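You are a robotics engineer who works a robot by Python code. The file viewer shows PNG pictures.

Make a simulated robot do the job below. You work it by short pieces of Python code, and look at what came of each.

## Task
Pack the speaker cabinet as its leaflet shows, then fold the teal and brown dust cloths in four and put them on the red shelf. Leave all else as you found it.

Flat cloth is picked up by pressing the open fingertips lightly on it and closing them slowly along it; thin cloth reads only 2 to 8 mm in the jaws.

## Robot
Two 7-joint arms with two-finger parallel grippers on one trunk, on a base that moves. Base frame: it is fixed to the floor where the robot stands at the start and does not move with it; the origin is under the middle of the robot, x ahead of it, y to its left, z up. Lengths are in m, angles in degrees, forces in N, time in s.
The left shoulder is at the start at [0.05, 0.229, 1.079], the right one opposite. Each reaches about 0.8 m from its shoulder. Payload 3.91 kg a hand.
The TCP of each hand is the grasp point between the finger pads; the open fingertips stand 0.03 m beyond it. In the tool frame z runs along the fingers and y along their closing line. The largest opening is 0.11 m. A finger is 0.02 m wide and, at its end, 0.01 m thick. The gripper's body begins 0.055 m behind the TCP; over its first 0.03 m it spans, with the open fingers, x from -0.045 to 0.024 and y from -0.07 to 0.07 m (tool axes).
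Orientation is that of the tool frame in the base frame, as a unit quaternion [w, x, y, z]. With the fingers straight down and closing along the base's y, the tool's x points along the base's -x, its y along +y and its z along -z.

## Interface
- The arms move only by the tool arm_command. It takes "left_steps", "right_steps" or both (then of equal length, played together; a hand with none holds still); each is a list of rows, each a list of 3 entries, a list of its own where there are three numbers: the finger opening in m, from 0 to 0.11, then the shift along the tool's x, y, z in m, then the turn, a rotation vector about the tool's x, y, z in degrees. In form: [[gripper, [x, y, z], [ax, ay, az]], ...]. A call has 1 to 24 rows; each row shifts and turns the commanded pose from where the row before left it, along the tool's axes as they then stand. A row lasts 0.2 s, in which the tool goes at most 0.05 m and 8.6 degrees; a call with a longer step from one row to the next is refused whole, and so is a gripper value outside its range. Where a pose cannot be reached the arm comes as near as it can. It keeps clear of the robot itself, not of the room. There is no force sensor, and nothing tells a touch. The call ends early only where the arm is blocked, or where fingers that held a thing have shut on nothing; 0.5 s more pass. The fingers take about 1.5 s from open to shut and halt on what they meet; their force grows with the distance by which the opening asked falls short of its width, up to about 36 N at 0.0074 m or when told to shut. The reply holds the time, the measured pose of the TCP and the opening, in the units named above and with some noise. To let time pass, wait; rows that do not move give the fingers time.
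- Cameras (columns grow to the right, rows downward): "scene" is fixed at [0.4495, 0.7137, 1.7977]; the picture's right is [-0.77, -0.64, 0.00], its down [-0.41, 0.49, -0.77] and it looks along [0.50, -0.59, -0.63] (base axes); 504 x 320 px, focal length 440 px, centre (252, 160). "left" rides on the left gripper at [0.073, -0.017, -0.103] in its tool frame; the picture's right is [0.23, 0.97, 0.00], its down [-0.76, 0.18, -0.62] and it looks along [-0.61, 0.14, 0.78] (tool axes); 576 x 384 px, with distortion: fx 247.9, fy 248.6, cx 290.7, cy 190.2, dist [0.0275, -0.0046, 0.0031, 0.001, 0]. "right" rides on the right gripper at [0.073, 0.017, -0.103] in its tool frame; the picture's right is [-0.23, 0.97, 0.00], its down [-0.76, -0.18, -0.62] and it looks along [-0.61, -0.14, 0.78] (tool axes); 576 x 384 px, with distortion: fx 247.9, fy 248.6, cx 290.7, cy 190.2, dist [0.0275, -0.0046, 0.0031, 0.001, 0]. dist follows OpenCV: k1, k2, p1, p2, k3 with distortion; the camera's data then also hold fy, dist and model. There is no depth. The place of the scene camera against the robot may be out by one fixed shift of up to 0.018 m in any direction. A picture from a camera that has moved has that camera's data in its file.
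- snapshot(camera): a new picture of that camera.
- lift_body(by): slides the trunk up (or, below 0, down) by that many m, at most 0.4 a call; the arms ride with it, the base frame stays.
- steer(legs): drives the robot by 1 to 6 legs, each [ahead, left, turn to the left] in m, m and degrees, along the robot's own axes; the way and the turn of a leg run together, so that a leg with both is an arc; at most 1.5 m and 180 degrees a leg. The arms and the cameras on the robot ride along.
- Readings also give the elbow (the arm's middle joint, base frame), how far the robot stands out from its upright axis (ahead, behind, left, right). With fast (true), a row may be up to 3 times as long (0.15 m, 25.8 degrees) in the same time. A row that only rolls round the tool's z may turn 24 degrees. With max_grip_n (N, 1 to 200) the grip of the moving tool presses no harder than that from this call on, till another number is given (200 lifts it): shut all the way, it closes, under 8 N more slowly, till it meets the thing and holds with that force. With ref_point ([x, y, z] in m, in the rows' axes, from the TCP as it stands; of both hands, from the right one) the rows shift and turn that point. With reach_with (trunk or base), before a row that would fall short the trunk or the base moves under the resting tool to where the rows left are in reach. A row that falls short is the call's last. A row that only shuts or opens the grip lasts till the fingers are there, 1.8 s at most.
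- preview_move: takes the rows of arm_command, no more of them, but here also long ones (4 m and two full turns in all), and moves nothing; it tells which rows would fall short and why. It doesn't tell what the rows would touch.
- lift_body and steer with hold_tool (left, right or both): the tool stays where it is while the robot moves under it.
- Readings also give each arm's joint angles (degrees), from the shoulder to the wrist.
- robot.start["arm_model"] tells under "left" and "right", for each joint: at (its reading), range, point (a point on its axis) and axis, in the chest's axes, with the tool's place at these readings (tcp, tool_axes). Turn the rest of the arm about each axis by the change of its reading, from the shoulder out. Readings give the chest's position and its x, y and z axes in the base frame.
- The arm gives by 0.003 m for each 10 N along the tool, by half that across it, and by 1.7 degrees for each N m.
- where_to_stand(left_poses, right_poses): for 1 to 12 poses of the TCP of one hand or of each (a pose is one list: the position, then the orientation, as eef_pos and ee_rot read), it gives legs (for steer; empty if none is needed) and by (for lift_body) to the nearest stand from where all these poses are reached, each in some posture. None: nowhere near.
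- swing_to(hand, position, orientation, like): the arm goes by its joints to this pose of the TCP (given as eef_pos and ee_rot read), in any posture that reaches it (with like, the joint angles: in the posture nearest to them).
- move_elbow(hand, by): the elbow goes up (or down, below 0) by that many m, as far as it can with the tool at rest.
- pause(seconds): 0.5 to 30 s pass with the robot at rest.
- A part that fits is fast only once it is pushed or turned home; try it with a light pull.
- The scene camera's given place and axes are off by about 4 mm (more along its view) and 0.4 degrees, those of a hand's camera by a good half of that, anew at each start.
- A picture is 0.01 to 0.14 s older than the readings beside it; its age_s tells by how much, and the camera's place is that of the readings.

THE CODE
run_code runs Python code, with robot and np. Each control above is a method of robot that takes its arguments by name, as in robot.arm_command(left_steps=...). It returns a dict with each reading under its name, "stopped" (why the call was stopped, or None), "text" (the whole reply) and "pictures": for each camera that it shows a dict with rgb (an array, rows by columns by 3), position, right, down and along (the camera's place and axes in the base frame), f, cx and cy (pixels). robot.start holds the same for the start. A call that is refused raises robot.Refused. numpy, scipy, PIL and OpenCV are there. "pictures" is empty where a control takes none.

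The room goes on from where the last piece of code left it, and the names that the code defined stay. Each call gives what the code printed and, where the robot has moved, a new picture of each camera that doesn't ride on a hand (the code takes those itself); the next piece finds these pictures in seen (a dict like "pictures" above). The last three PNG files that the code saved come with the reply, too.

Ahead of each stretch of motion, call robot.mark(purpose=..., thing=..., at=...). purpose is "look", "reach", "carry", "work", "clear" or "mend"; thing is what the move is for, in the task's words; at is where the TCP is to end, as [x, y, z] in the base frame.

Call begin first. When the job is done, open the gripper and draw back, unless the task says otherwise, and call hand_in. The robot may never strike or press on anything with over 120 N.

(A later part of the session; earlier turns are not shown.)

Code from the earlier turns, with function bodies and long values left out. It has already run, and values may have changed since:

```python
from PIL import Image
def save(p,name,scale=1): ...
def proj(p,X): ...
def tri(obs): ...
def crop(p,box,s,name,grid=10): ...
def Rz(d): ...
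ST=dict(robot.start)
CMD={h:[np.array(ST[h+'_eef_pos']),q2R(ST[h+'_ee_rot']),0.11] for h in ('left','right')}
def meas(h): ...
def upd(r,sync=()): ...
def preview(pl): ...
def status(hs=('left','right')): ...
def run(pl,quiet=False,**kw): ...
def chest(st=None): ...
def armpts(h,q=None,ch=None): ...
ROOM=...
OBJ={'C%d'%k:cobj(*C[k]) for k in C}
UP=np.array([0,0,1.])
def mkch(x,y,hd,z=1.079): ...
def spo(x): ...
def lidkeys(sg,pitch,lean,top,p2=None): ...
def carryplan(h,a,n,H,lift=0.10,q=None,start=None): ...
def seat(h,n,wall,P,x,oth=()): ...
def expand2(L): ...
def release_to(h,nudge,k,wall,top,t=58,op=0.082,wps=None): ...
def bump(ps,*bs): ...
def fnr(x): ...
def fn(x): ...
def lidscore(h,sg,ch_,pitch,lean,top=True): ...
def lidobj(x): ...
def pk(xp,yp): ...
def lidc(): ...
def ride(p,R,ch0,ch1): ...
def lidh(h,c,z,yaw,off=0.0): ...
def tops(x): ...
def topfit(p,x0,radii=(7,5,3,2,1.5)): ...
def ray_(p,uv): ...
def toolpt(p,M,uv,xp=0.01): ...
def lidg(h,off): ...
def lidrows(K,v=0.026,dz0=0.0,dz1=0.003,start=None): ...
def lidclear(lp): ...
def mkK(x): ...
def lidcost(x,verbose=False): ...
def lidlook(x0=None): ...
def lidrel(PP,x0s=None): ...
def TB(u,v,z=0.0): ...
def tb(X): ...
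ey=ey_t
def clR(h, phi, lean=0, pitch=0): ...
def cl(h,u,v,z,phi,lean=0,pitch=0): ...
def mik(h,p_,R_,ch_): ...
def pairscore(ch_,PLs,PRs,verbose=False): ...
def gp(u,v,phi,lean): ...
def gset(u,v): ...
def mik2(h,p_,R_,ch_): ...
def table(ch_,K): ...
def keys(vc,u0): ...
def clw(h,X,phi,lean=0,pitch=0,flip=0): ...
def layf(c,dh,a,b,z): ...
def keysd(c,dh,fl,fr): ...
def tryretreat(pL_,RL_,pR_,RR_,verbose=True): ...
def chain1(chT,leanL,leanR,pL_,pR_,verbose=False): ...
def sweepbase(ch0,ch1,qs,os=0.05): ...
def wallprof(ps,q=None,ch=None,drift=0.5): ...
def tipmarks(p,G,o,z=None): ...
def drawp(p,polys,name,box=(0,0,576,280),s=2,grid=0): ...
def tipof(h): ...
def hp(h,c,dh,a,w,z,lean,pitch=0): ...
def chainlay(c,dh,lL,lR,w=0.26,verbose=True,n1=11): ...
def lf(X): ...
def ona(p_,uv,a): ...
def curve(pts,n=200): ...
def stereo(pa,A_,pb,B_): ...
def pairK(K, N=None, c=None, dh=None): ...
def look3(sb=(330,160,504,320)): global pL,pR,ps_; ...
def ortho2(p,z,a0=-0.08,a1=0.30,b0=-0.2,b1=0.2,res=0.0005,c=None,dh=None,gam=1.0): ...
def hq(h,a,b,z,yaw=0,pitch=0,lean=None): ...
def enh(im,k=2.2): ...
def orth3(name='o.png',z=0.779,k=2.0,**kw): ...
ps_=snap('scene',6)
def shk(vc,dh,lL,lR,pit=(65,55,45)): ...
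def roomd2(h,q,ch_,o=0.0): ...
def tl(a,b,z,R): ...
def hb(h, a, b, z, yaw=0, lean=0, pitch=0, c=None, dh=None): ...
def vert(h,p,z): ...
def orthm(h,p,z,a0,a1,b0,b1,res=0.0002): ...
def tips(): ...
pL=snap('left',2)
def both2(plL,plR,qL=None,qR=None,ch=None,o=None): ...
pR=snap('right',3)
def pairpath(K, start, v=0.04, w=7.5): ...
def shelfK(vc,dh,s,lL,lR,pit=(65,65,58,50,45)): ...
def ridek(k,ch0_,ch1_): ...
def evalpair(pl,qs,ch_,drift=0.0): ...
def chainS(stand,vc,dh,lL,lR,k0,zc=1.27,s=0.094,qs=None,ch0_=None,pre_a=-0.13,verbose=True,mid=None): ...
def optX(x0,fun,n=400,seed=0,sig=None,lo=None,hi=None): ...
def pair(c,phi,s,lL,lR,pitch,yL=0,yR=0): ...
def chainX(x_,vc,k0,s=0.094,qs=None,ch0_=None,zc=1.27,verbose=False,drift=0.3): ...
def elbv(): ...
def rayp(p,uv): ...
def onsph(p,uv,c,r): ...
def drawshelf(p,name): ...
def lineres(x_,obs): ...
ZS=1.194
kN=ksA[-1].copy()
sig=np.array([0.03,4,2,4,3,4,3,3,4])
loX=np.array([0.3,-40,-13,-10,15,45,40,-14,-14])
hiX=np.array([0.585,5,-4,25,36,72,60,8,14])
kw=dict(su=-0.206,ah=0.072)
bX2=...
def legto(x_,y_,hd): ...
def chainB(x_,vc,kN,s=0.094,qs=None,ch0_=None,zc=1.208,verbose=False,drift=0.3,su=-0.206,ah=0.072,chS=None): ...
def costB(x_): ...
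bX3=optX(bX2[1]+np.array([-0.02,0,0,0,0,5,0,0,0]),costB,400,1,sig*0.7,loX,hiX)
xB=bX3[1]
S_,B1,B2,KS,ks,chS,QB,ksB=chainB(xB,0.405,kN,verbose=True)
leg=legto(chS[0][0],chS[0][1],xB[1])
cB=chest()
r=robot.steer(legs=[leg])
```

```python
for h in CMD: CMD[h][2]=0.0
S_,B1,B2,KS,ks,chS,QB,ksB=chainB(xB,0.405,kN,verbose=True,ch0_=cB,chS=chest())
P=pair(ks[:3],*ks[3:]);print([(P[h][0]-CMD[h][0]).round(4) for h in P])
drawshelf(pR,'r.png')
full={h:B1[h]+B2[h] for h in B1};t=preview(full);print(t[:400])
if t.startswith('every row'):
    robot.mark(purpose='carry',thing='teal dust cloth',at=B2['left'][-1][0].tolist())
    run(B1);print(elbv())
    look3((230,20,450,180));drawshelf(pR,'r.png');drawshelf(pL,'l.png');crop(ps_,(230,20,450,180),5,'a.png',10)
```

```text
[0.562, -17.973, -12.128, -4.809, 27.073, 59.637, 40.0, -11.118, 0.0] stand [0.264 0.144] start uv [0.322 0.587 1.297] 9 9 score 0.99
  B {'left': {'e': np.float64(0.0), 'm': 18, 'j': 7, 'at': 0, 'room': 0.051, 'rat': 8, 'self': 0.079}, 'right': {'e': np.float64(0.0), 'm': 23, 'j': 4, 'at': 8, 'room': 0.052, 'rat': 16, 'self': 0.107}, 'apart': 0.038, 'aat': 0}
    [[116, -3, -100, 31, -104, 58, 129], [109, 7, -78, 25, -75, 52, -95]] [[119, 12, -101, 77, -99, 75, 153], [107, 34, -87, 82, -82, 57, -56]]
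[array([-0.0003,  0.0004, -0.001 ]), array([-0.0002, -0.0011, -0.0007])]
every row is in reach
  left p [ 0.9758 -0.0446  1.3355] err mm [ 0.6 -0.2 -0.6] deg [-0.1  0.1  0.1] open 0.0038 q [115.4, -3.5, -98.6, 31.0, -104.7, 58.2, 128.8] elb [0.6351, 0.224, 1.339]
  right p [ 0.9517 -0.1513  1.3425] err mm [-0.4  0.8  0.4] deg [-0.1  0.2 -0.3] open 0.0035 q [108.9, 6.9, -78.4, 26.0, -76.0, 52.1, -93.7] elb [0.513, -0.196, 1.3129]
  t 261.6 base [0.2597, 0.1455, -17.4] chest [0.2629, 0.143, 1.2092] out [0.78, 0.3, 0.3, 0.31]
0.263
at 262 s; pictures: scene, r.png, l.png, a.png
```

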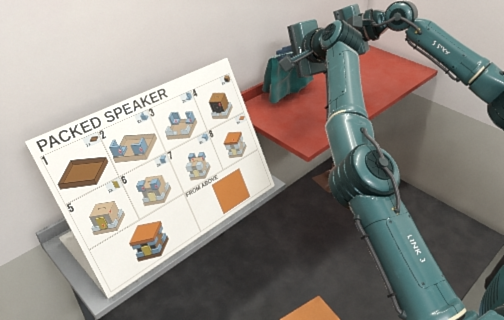

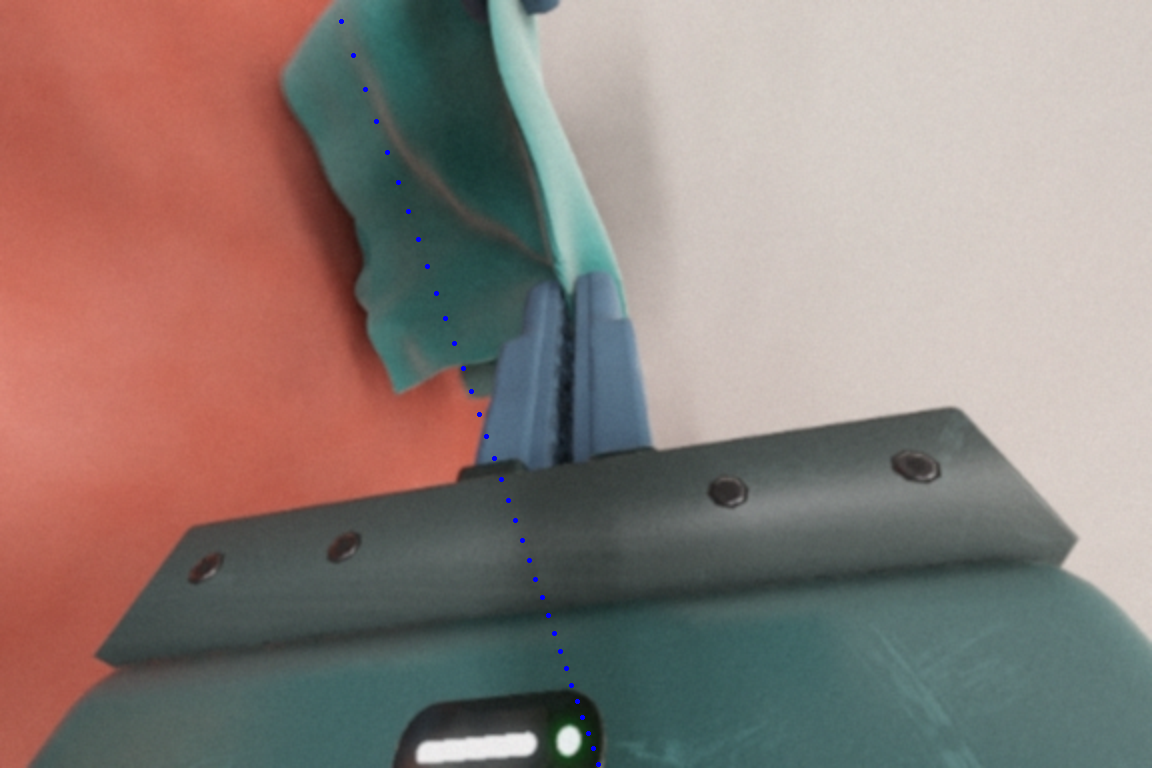

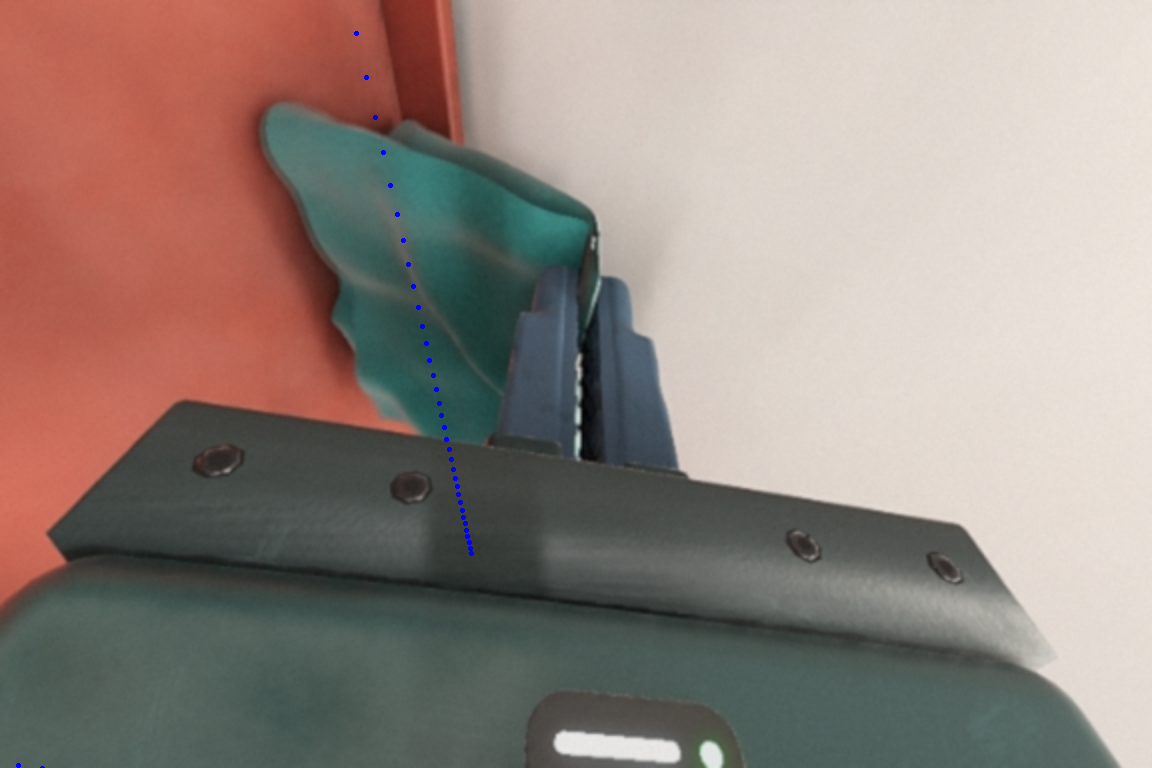

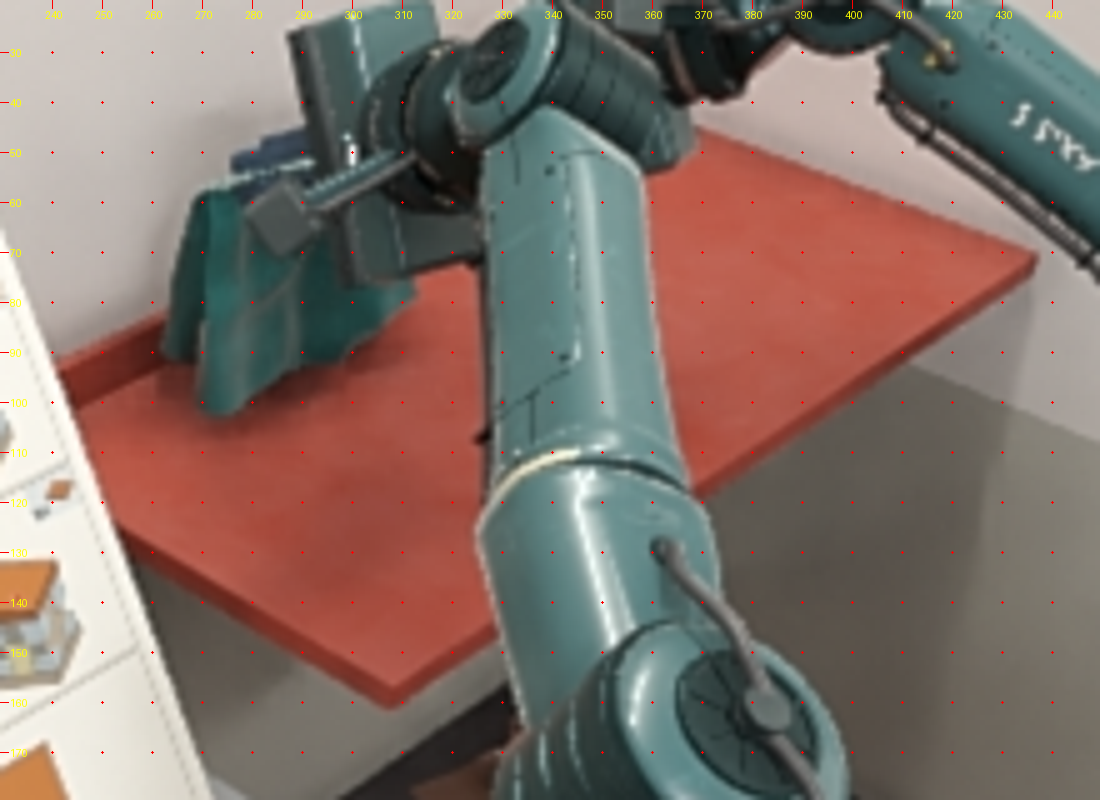

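```python
run({h:B2[h][:4] for h in B2});print(elbv())
look3((230,20,450,180));drawshelf(pR,'r.png');drawshelf(pL,'l.png');crop(ps_,(230,20,450,180),5,'a.png',10)
```

```text
left p [ 0.9144 -0.0321  1.2926] err mm [ 0.9 -0.4 -0.3] deg [-0.1  0.   0. ] open 0.0038 q [118.0, 6.8, -99.7, 57.5, -104.1, 68.1, 142.2] elb [0.648, 0.278, 1.352]
  right p [ 0.89   -0.1389  1.2989] err mm [-0.6  0.   0. ] deg [ 0.2  0.1 -0.1] open 0.0035 q [108.3, 23.6, -84.5, 59.4, -80.6, 53.5, -70.6] elb [0.4718, -0.2751, 1.3032]
  t 263.7 base [0.2597, 0.1455, -17.4] chest [0.263, 0.143, 1.2092] out [0.71, 0.3, 0.32, 0.4]
0.18
at 264 s; pictures: scene, r.png, l.png, a.png
```

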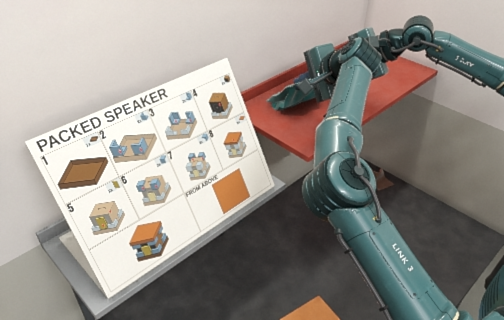

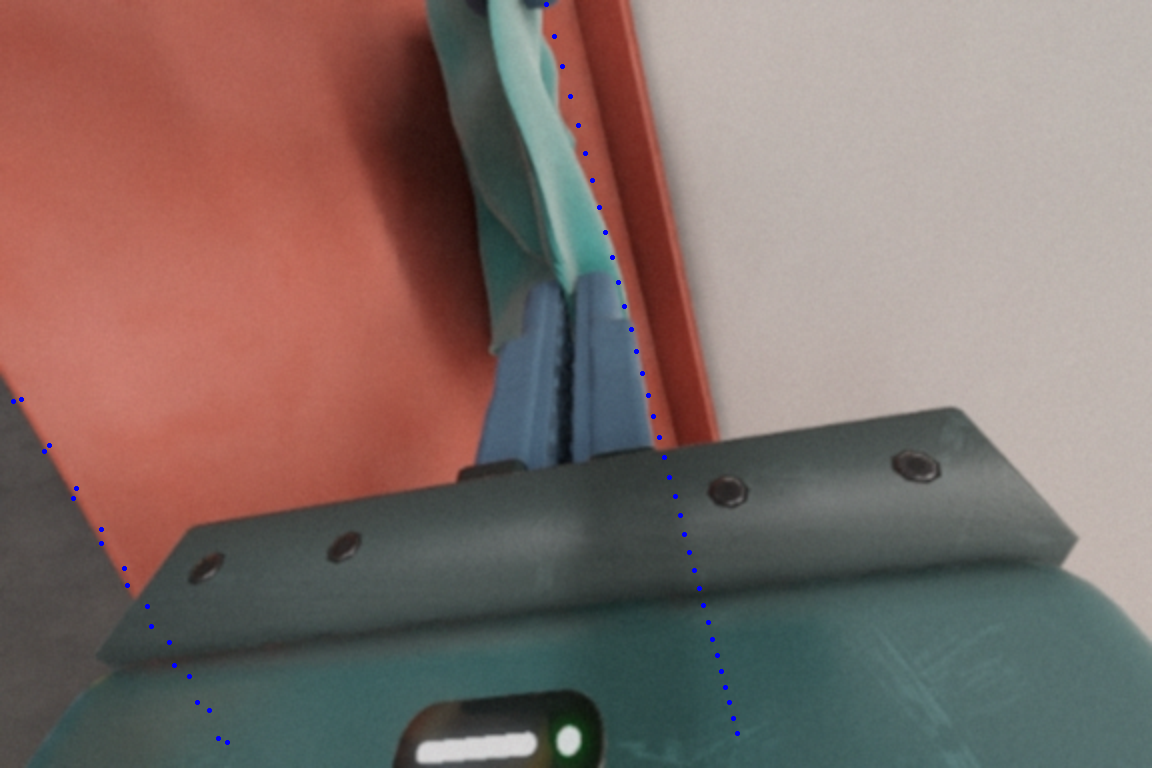

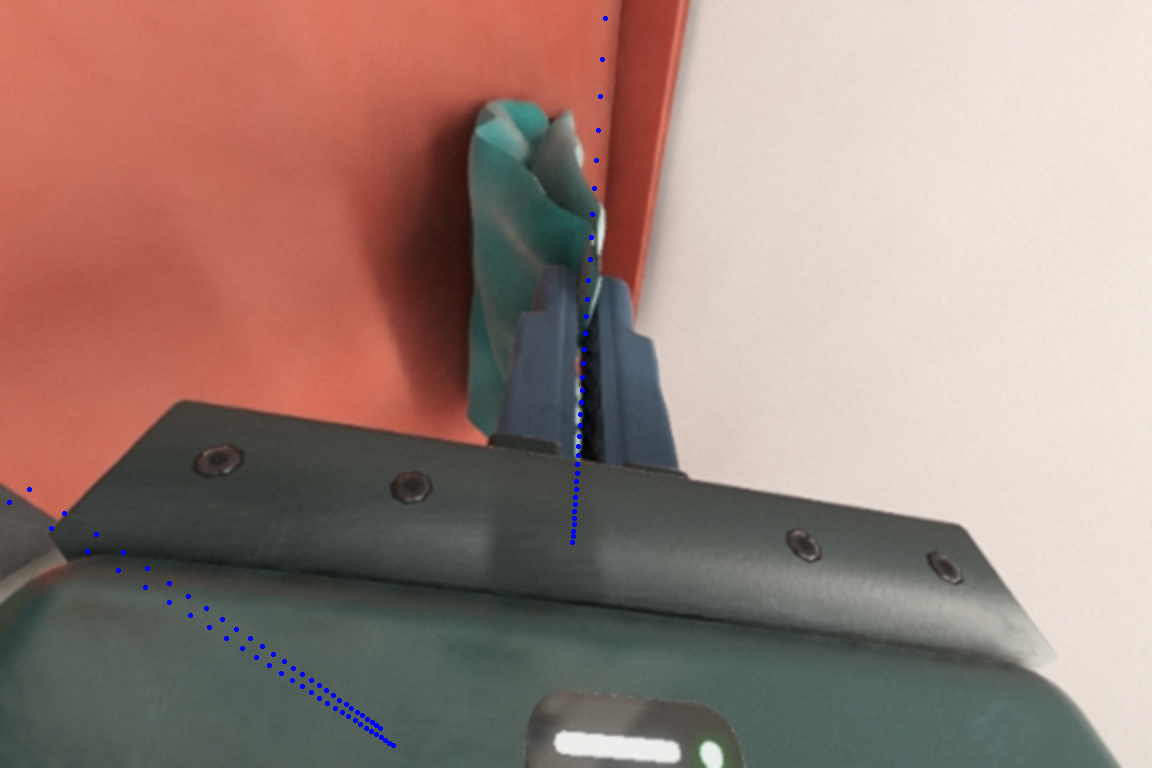

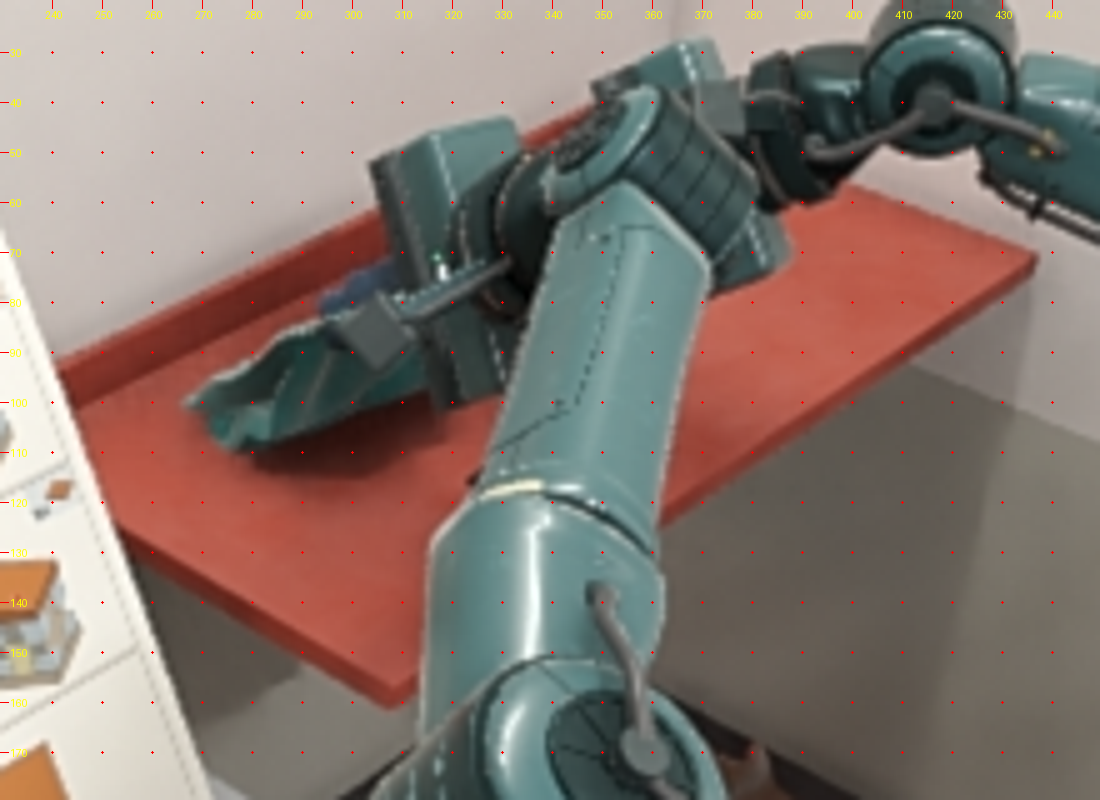

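```python
run({h:B2[h][4:] for h in B2});print(elbv())
look3((230,20,450,180));drawshelf(pR,'r.png');drawshelf(pL,'l.png');crop(ps_,(230,20,450,180),5,'a.png',10)
for h in('left','right'):
    G=meas(h);print(h,tb(G[0]+0.03*G[1][:,2]).round(4),[round(float(m[:,2].min()),4) for m in tipmarks(None,G,ST[h+'_opening'])])
```

```text
left p [ 0.8407 -0.017   1.2276] err mm [ 0.2 -0.2 -0.3] deg [-0.1 -0.3 -0.2] open 0.0038 q [118.5, 12.6, -101.2, 77.2, -99.2, 75.1, 152.8] elb [0.6539, 0.309, 1.3521]
  right p [ 0.8175 -0.1231  1.2352] err mm [-0.2  0.2  1.3] deg [ 0.1 -0.5 -0.2] open 0.0035 q [108.5, 34.6, -89.8, 82.0, -80.5, 55.3, -55.8] elb [0.4321, -0.3193, 1.2939]
  t 265.5 base [0.2597, 0.1455, -17.4] chest [0.2626, 0.1431, 1.2091] out [0.64, 0.3, 0.34, 0.45]
0.132
left [0.4037 0.4591 1.2048] [1.2054, 1.1965]
right [0.3913 0.3662 1.2149] [1.2126, 1.2038]
at 265 s; pictures: scene, r.png, l.png, a.png
```

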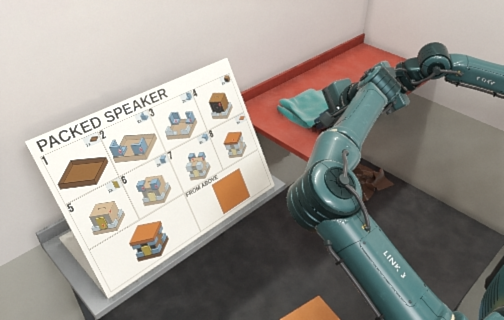

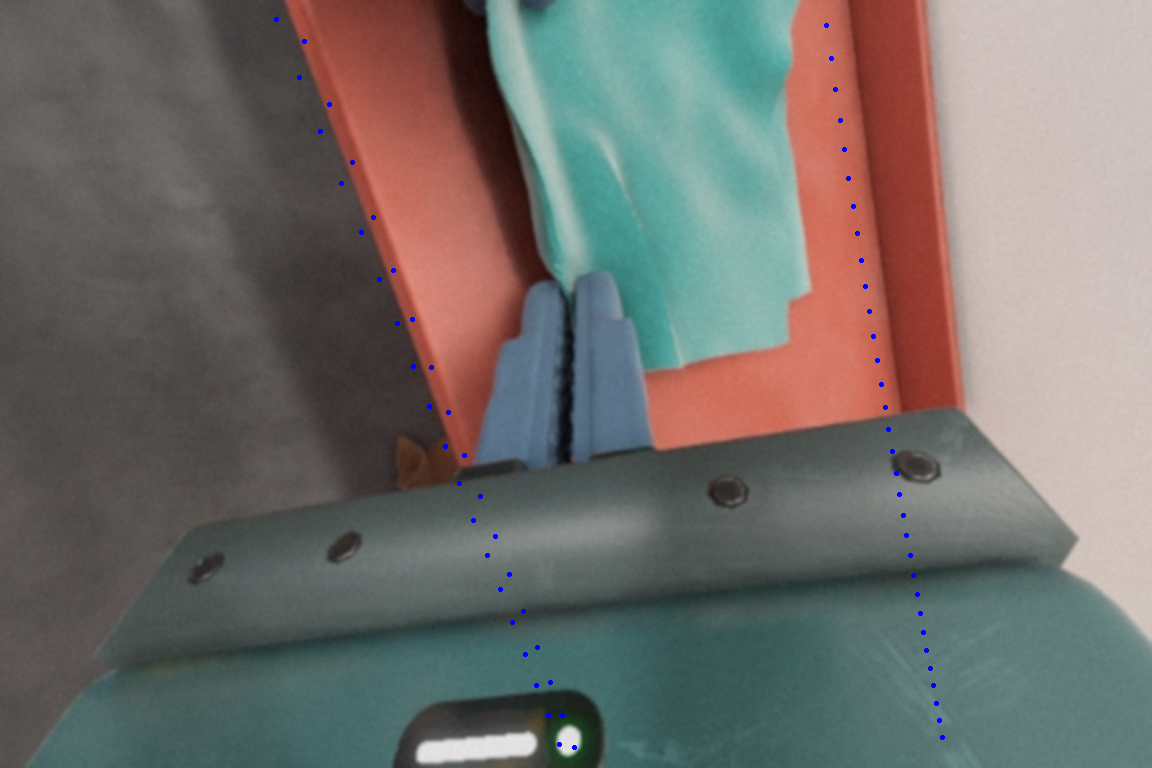

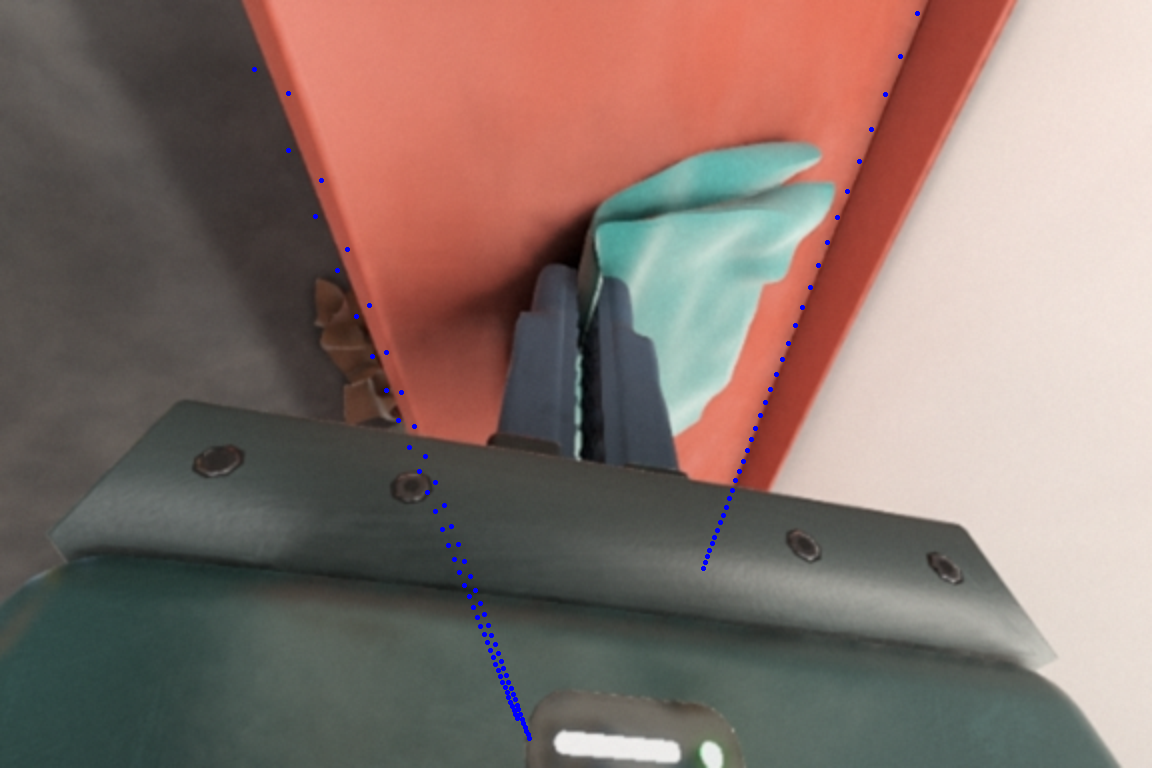

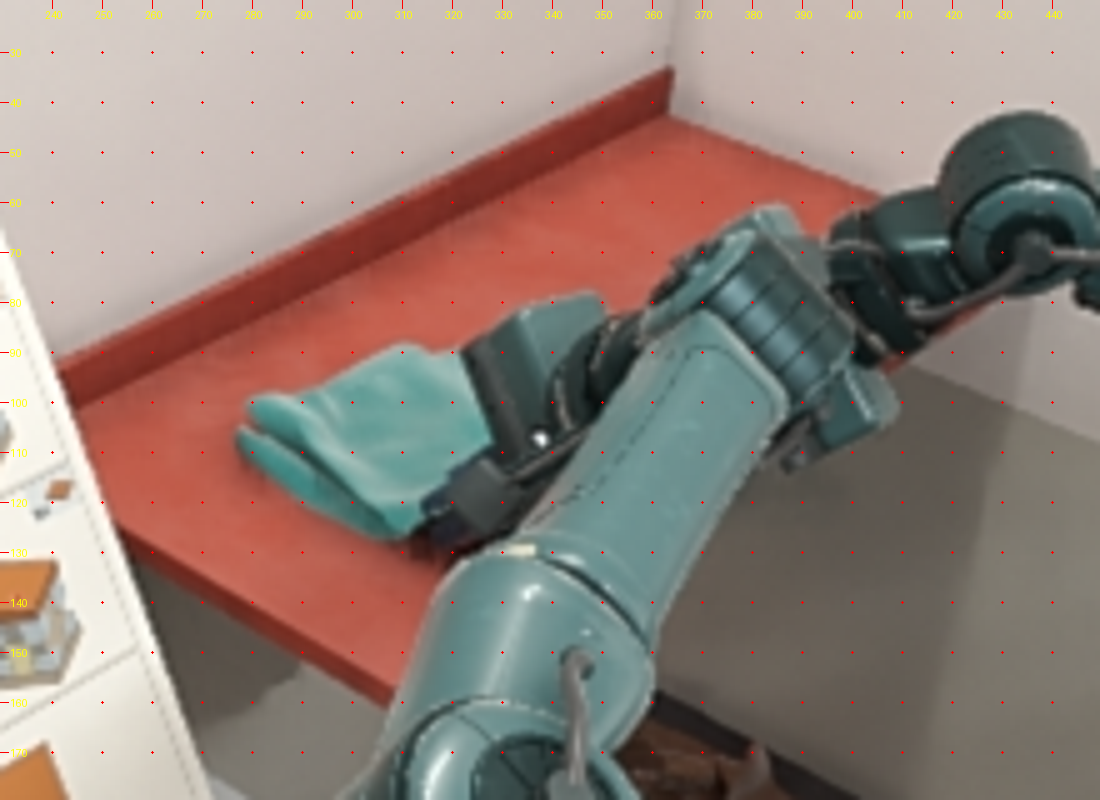

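```python
pl={};dk=Rz(xB[2])@[-1,0,0]
for h in('left','right'):
    p,R,_=CMD[h]
    pl[h]=[(p+UP*0.003+dk*0.002,R,0.018),(p+UP*0.006+dk*0.010,R,0.018),(p+UP*0.012+dk*0.028,R,0.018),(p+UP*0.022+dk*0.052,R,0.018)]
o_,Q_=evalpair(pl,{h:ST[h+'_joint angles'] for h in pl},chest(),0.7);print(o_,tb(armpts('right',Q_['right'][-1],chest())[2][3])[1]+0.013,Q_['right'][-1].round())
```

```text
{'left': {'e': np.float64(0.0), 'm': 13, 'j': 7, 'at': 3, 'room': 0.06, 'rat': 0, 'self': 0.109}, 'right': {'e': np.float64(0.0), 'm': 50, 'j': 4, 'at': 3, 'room': 0.031, 'rat': 3, 'self': 0.167}, 'apart': 0.038, 'aat': 1} 0.11129363809592646 [112.  40. -88.  94. -82.  59. -48.]
at 265 s; pictures: none, as the robot has not moved
```

```python
pl={};dv=np.r_[ey,0]
for h in('left','right'):
    p,R,_=CMD[h]
    pl[h]=[(p+UP*0.003+dk*0.002,R,0.018),(p+UP*0.006+dk*0.010,R,0.018),(p+UP*0.013+dk*0.027+dv*0.002,R,0.018),(p+UP*0.030+dk*0.045+dv*0.015,R,0.018)]
o_,Q_=evalpair(pl,{h:ST[h+'_joint angles'] for h in pl},chest(),0.7);print(o_,tb(armpts('right',Q_['right'][-1],chest())[2][3])[1]+0.013)
robot.mark(purpose='clear',thing='teal dust cloth',at=pl['left'][-1][0].tolist())
run(pl);print(elbv())
look3((230,20,450,180));drawshelf(pR,'r.png');drawshelf(pL,'l.png');crop(ps_,(230,20,450,180),5,'a.png',10)
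```

```text
{'left': {'e': np.float64(0.0), 'm': 15, 'j': 7, 'at': 3, 'room': 0.06, 'rat': 0, 'self': 0.109}, 'right': {'e': np.float64(0.0), 'm': 52, 'j': 4, 'at': 3, 'room': 0.042, 'rat': 2, 'self': 0.167}, 'apart': 0.038, 'aat': 1} 0.12274431252778283
  left p [0.7983 0.0073 1.2574] err mm [ 0.3 -0.3 -0.5] deg [ 0.2  0.1 -0.2] open 0.0178 q [123.4, 17.1, -98.5, 87.0, -96.4, 80.6, 156.5] elb [0.6439, 0.338, 1.3729]
  right p [ 0.7752 -0.0992  1.2632] err mm [-0.1 -0.3 -0.7] deg [-0.2  0.   0. ] open 0.0185 q [113.3, 37.4, -88.8, 91.3, -81.5, 58.8, -47.4] elb [0.4141, -0.3271, 1.3121]
  t 267.3 base [0.2597, 0.1455, -17.4] chest [0.2629, 0.1429, 1.2091] out [0.6, 0.3, 0.36, 0.46]
0.122
at 267 s; pictures: scene, r.png, l.png, a.png
```

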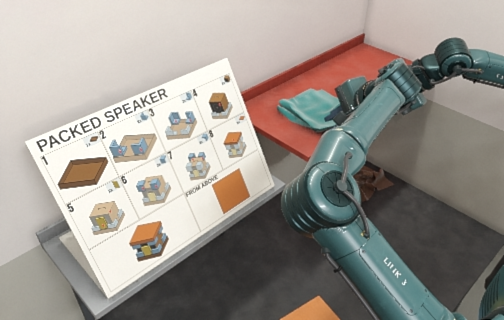

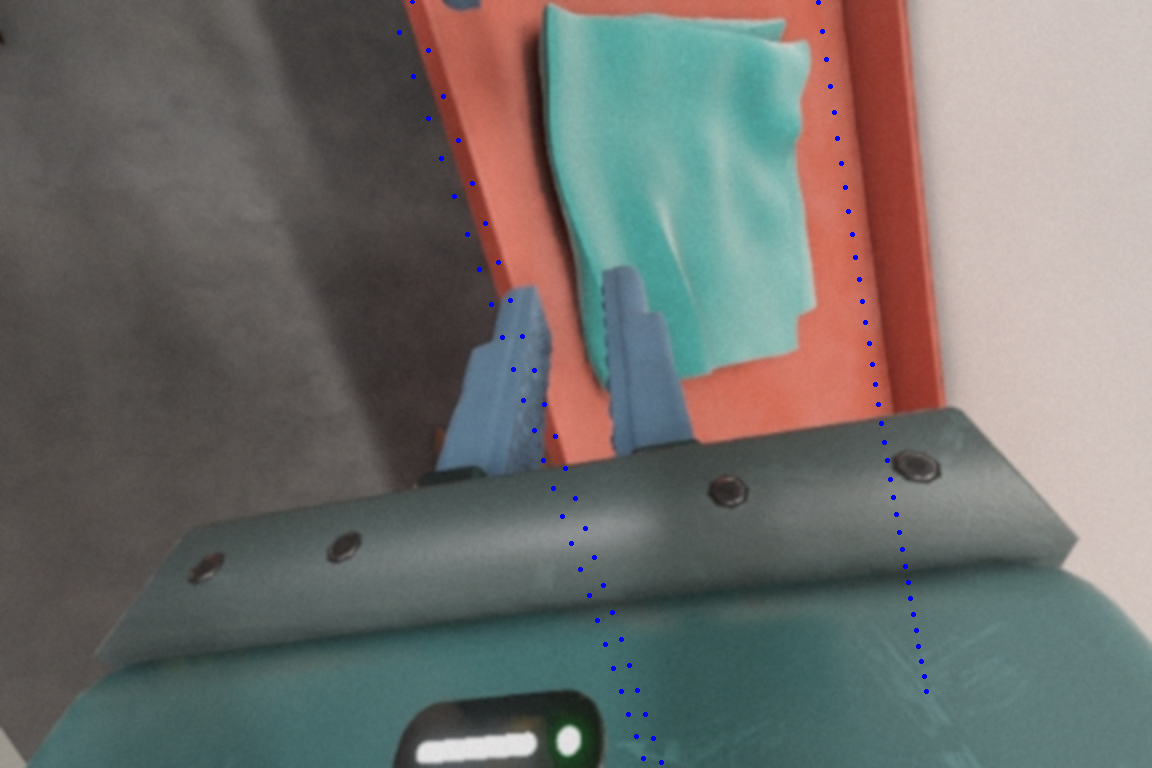

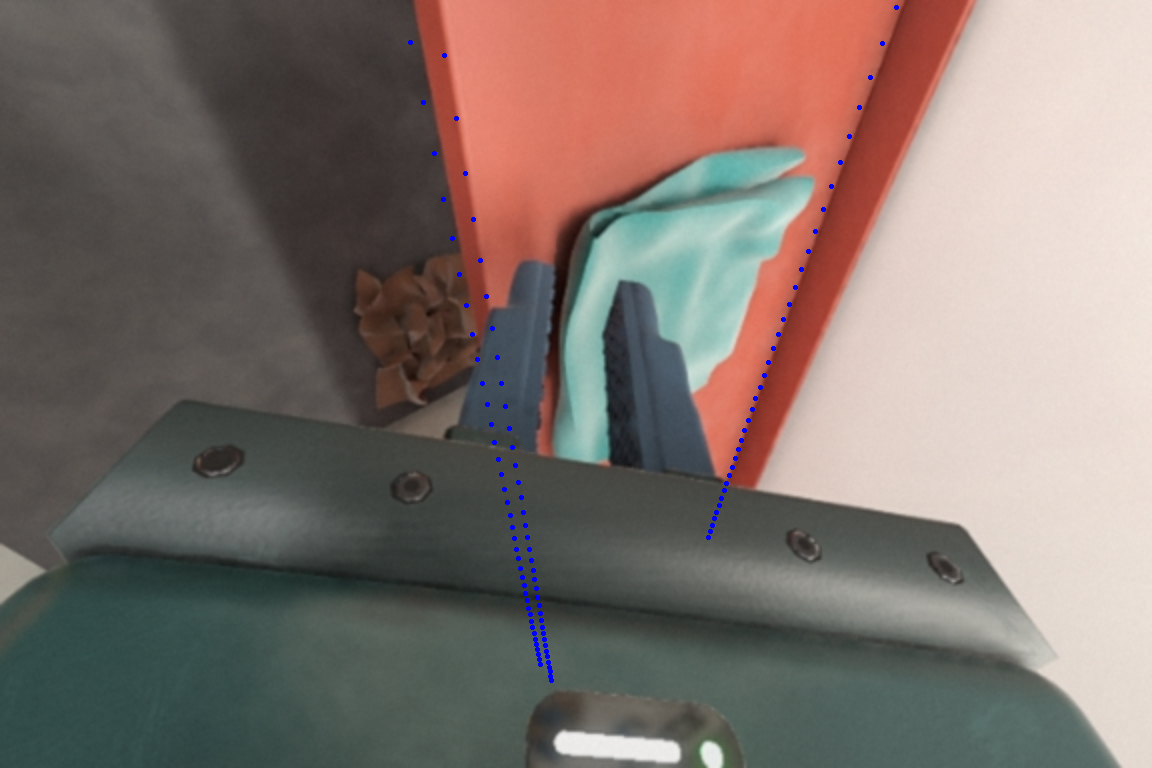

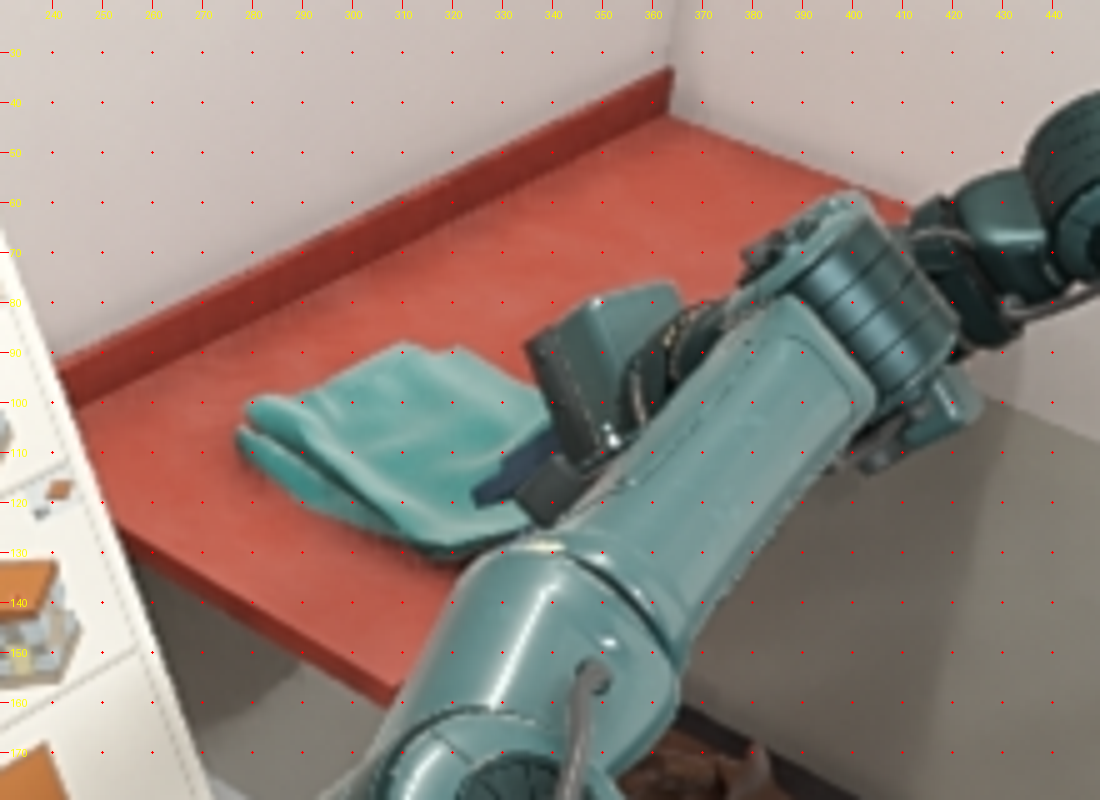

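```python
cS=TB(0,0)[:2];dS=-6.0
ims=[enh(ortho2(p,z,a0=0.33,a1=0.62,b0=0.27,b1=0.56,res=0.0006,c=cS,dh=dS),1.5) for p,z in((pL,1.196),(ps_,1.199),(pR,1.203))]
Image.fromarray(np.hstack([np.array(i) for i in ims])).save('o.png')
for nm,obs in(('near-left',[(pL,(297,109)),(pR,(274,2)),(ps_,(310.5,127.5))]),('far-left top',[(pL,(406,89)),(pR,(404,21)),(ps_,(278.5,100))]),('far-left low',[(pL,(401,77)),(pR,(392,10)),(ps_,(276.5,106))]),('far-right',[(pR,(408,154)),(ps_,(311,88.3))])):
    X,res=tri([(p,np.array(uv,float)) for p,uv in obs]);print(nm,tb(X).round(3),res)
crop(pL,(260,60,420,240),6,'l.png',10)
s0=robot.start['pictures']['scene'];g=dict(s0);g['rgb']=(255*(s0['rgb']/255.)**0.6).astype(np.uint8);crop(g,(305,148,402,215),11,'a.png',10)
```

```text
near-left [0.398 0.486 1.205] [array([ 8. , -5.4]), array([2.8, 0.7]), array([2.9, 2.1])]
far-left top [0.53  0.462 1.214] [array([ 4.3, -0. ]), array([-4.9,  2.6]), array([-0. , -0.3])]
far-left low [0.524 0.475 1.208] [array([ 3.7, -1.7]), array([-5.3,  3.1]), array([ 0.2, -1. ])]
far-right [0.537 0.33  1.193] [array([-2.6, -0.1]), array([-0.1, -1. ])]
at 267 s; pictures: o.png, l.png, a.png
```

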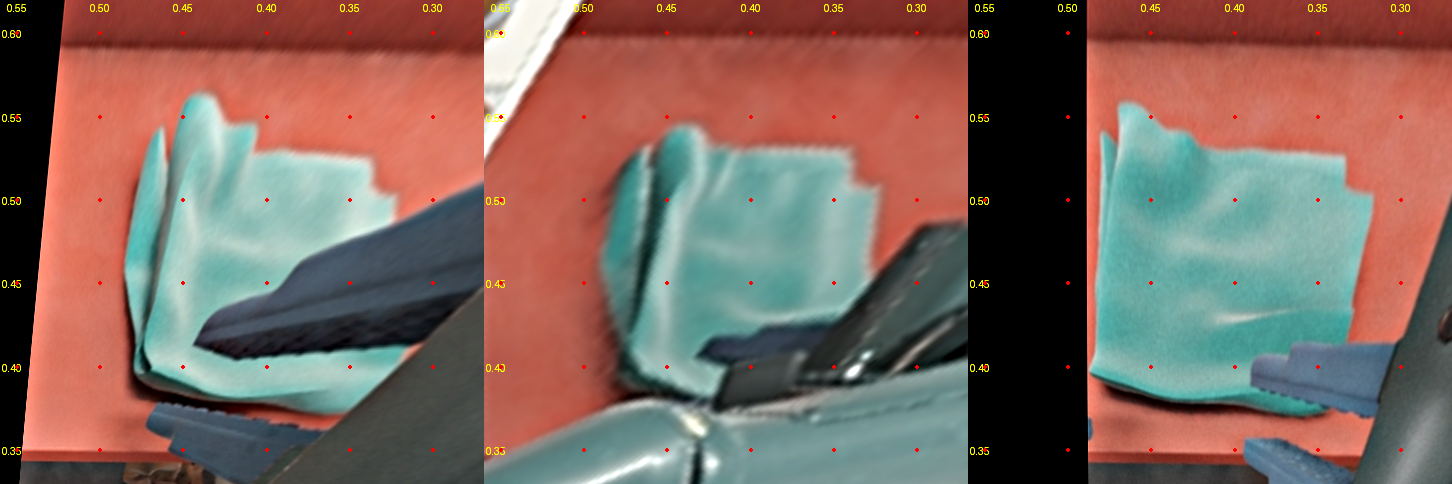

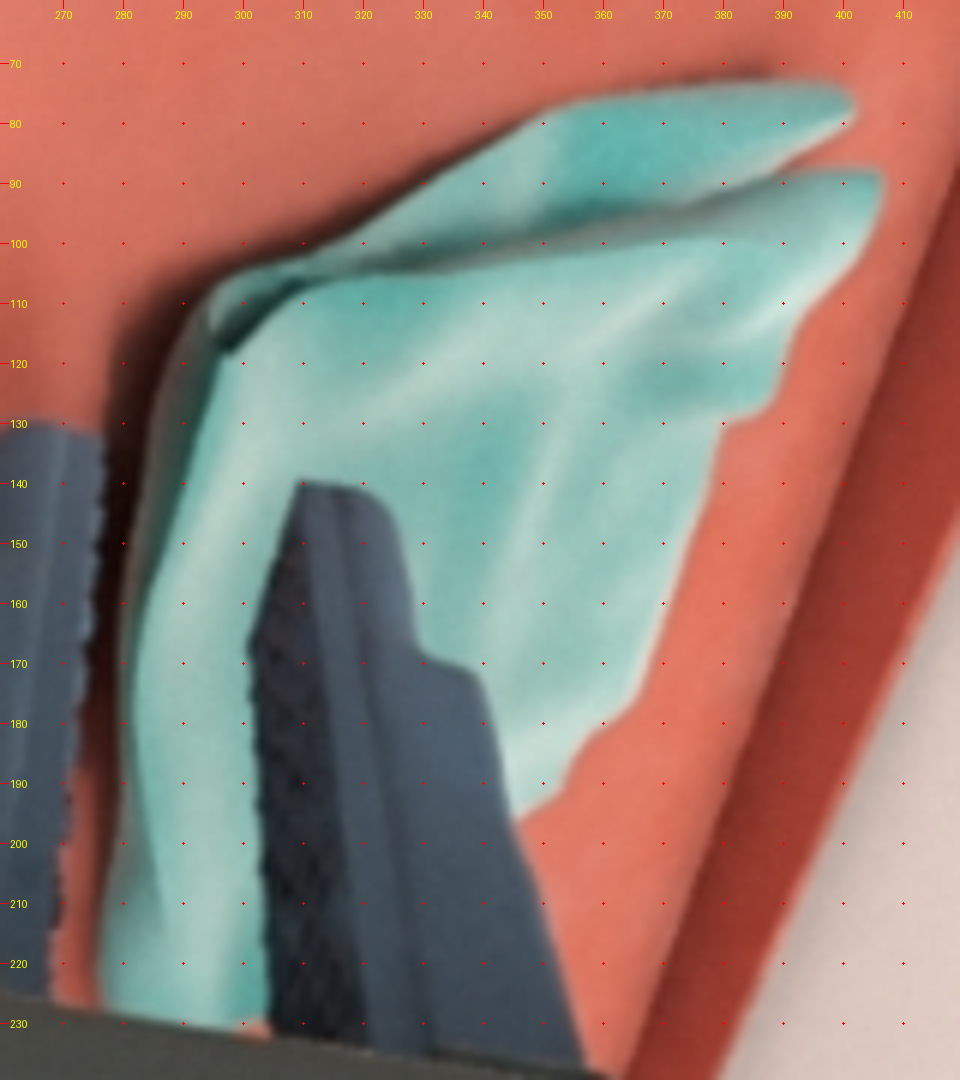

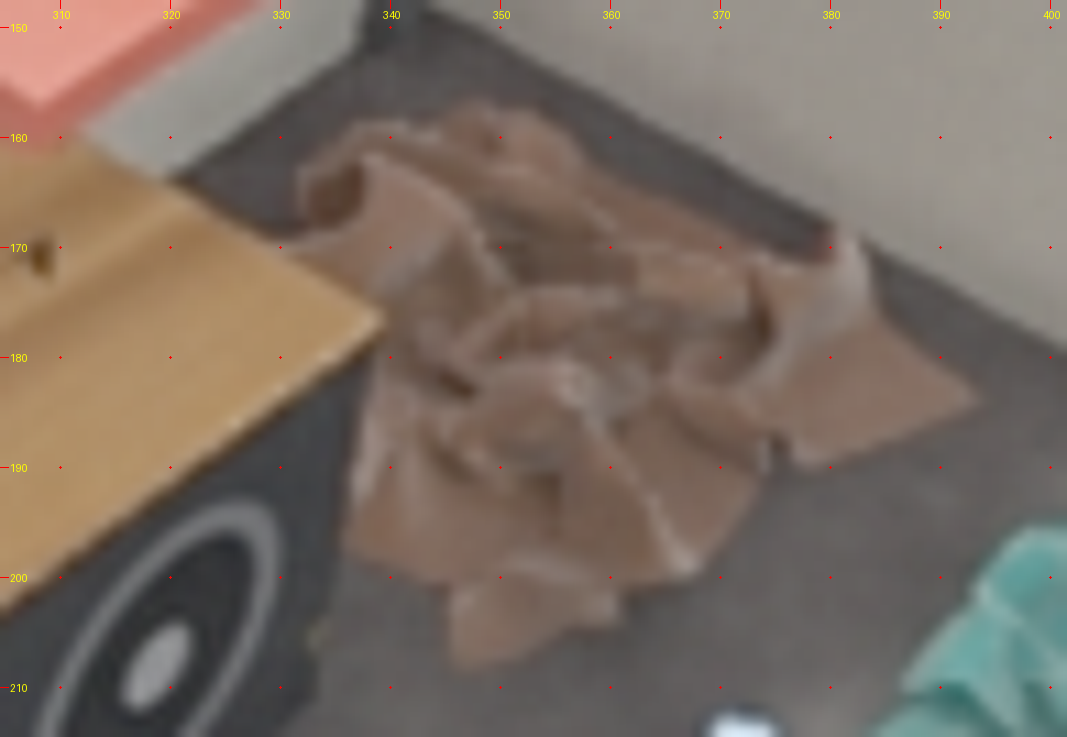

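```python
OBJ['teal']=(ROOM['red'][0],ROOM['red'][1],([(np.array([0.372,0.318,1.194]),np.array([0.545,0.488,1.216]))],None))
def gam(p,g_=0.6): q=dict(p);q['rgb']=(255*(p['rgb']/255.)**g_).astype(np.uint8);return q
crop(gam(pL),(168,115,250,212),11,'l.png',10)
best=[]
for k,v in list(globals().items()):
    if isinstance(v,dict) and 'rgb' in v:
        X=TB(0.47,0.15,0.79);d=X-v['position'];uv=proj(v,X);H,Wd=v['rgb'].shape[:2]
        if d@v['along']/np.linalg.norm(d)>0.6 and 10<uv[0]<Wd-10 and 10<uv[1]<H-10:
            c=v['rgb'][int(uv[1])-6:int(uv[1])+6,int(uv[0])-6:int(uv[0])+6].reshape(-1,3).mean(0);best.append((k,round(float(np.linalg.norm(d)),2),uv.round().tolist(),c.round().tolist()))
print(best)
ims=[enh(ortho2(gam(p),0.785,a0=0.30,a1=0.62,b0=-0.02,b1=0.32,res=0.0006,c=cS,dh=dS),1.5) for p in(pL,s0)]
Image.fromarray(np.hstack([np.array(i) for i in ims])).save('o.png')
```

```text
[('l', 0.81, [52.0, 238.0], [123.0, 123.0, 116.0]), ('s2', 1.5, [346.0, 179.0], [67.0, 49.0, 40.0]), ('g', 1.52, [350.0, 186.0], [117.0, 96.0, 85.0]), ('p_', 0.81, [53.0, 239.0], [122.0, 124.0, 117.0]), ('R2', 0.53, [269.0, 251.0], [61.0, 66.0, 64.0]), ('s3', 1.52, [350.0, 181.0], [71.0, 51.0, 42.0]), ('sc', 1.52, [350.0, 181.0], [63.0, 48.0, 38.0]), ('R5', 0.8, [129.0, 240.0], [83.0, 61.0, 50.0]), ('R6', 0.78, [124.0, 265.0], [42.0, 45.0, 42.0]), ('R7', 0.78, [125.0, 279.0], [51.0, 57.0, 56.0]), ('R8', 0.59, [184.0, 237.0], [74.0, 56.0, 48.0]), ('R9', 0.74, [457.0, 228.0], [32.0, 28.0, 26.0]), ('R10', 0.73, [461.0, 244.0], [41.0, 40.0, 38.0]), ('R14', 0.37, [515.0, 125.0], [85.0, 55.0, 43.0]), ('R15', 0.36, [529.0, 171.0], [93.0, 63.0, 50.0]), ('R16', 0.38, [509.0, 142.0], [87.0, 58.0, 46.0]), ('ps_', 1.52, [350.0, 181.0], [89.0, 105.0, 103.0]), ('pp', 1.52, [350.0, 181.0], [99.0, 76.0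, 65.0]), ('s0', 1.52, [350.0, 186.0], [70.0, 51.0, 42.0]), ('R30', 0.9, [132.0, 338.0], [51.0, 81.0, 82.0]), ('pR', 0.66, [258.0, 240.0], [69.0, 80.0, 84.0]), ('pL', 0.71, [218.0, 160.0], [70.0, 47.0, 37.0]), ('R31', 0.85, [531.0, 141.0], [74.0, 53.0, 44.0]), ('PC3', 0.44, [375.0, 135.0], [25.0, 28.0, 30.0])]
at 267 s; pictures: l.png, o.png
```

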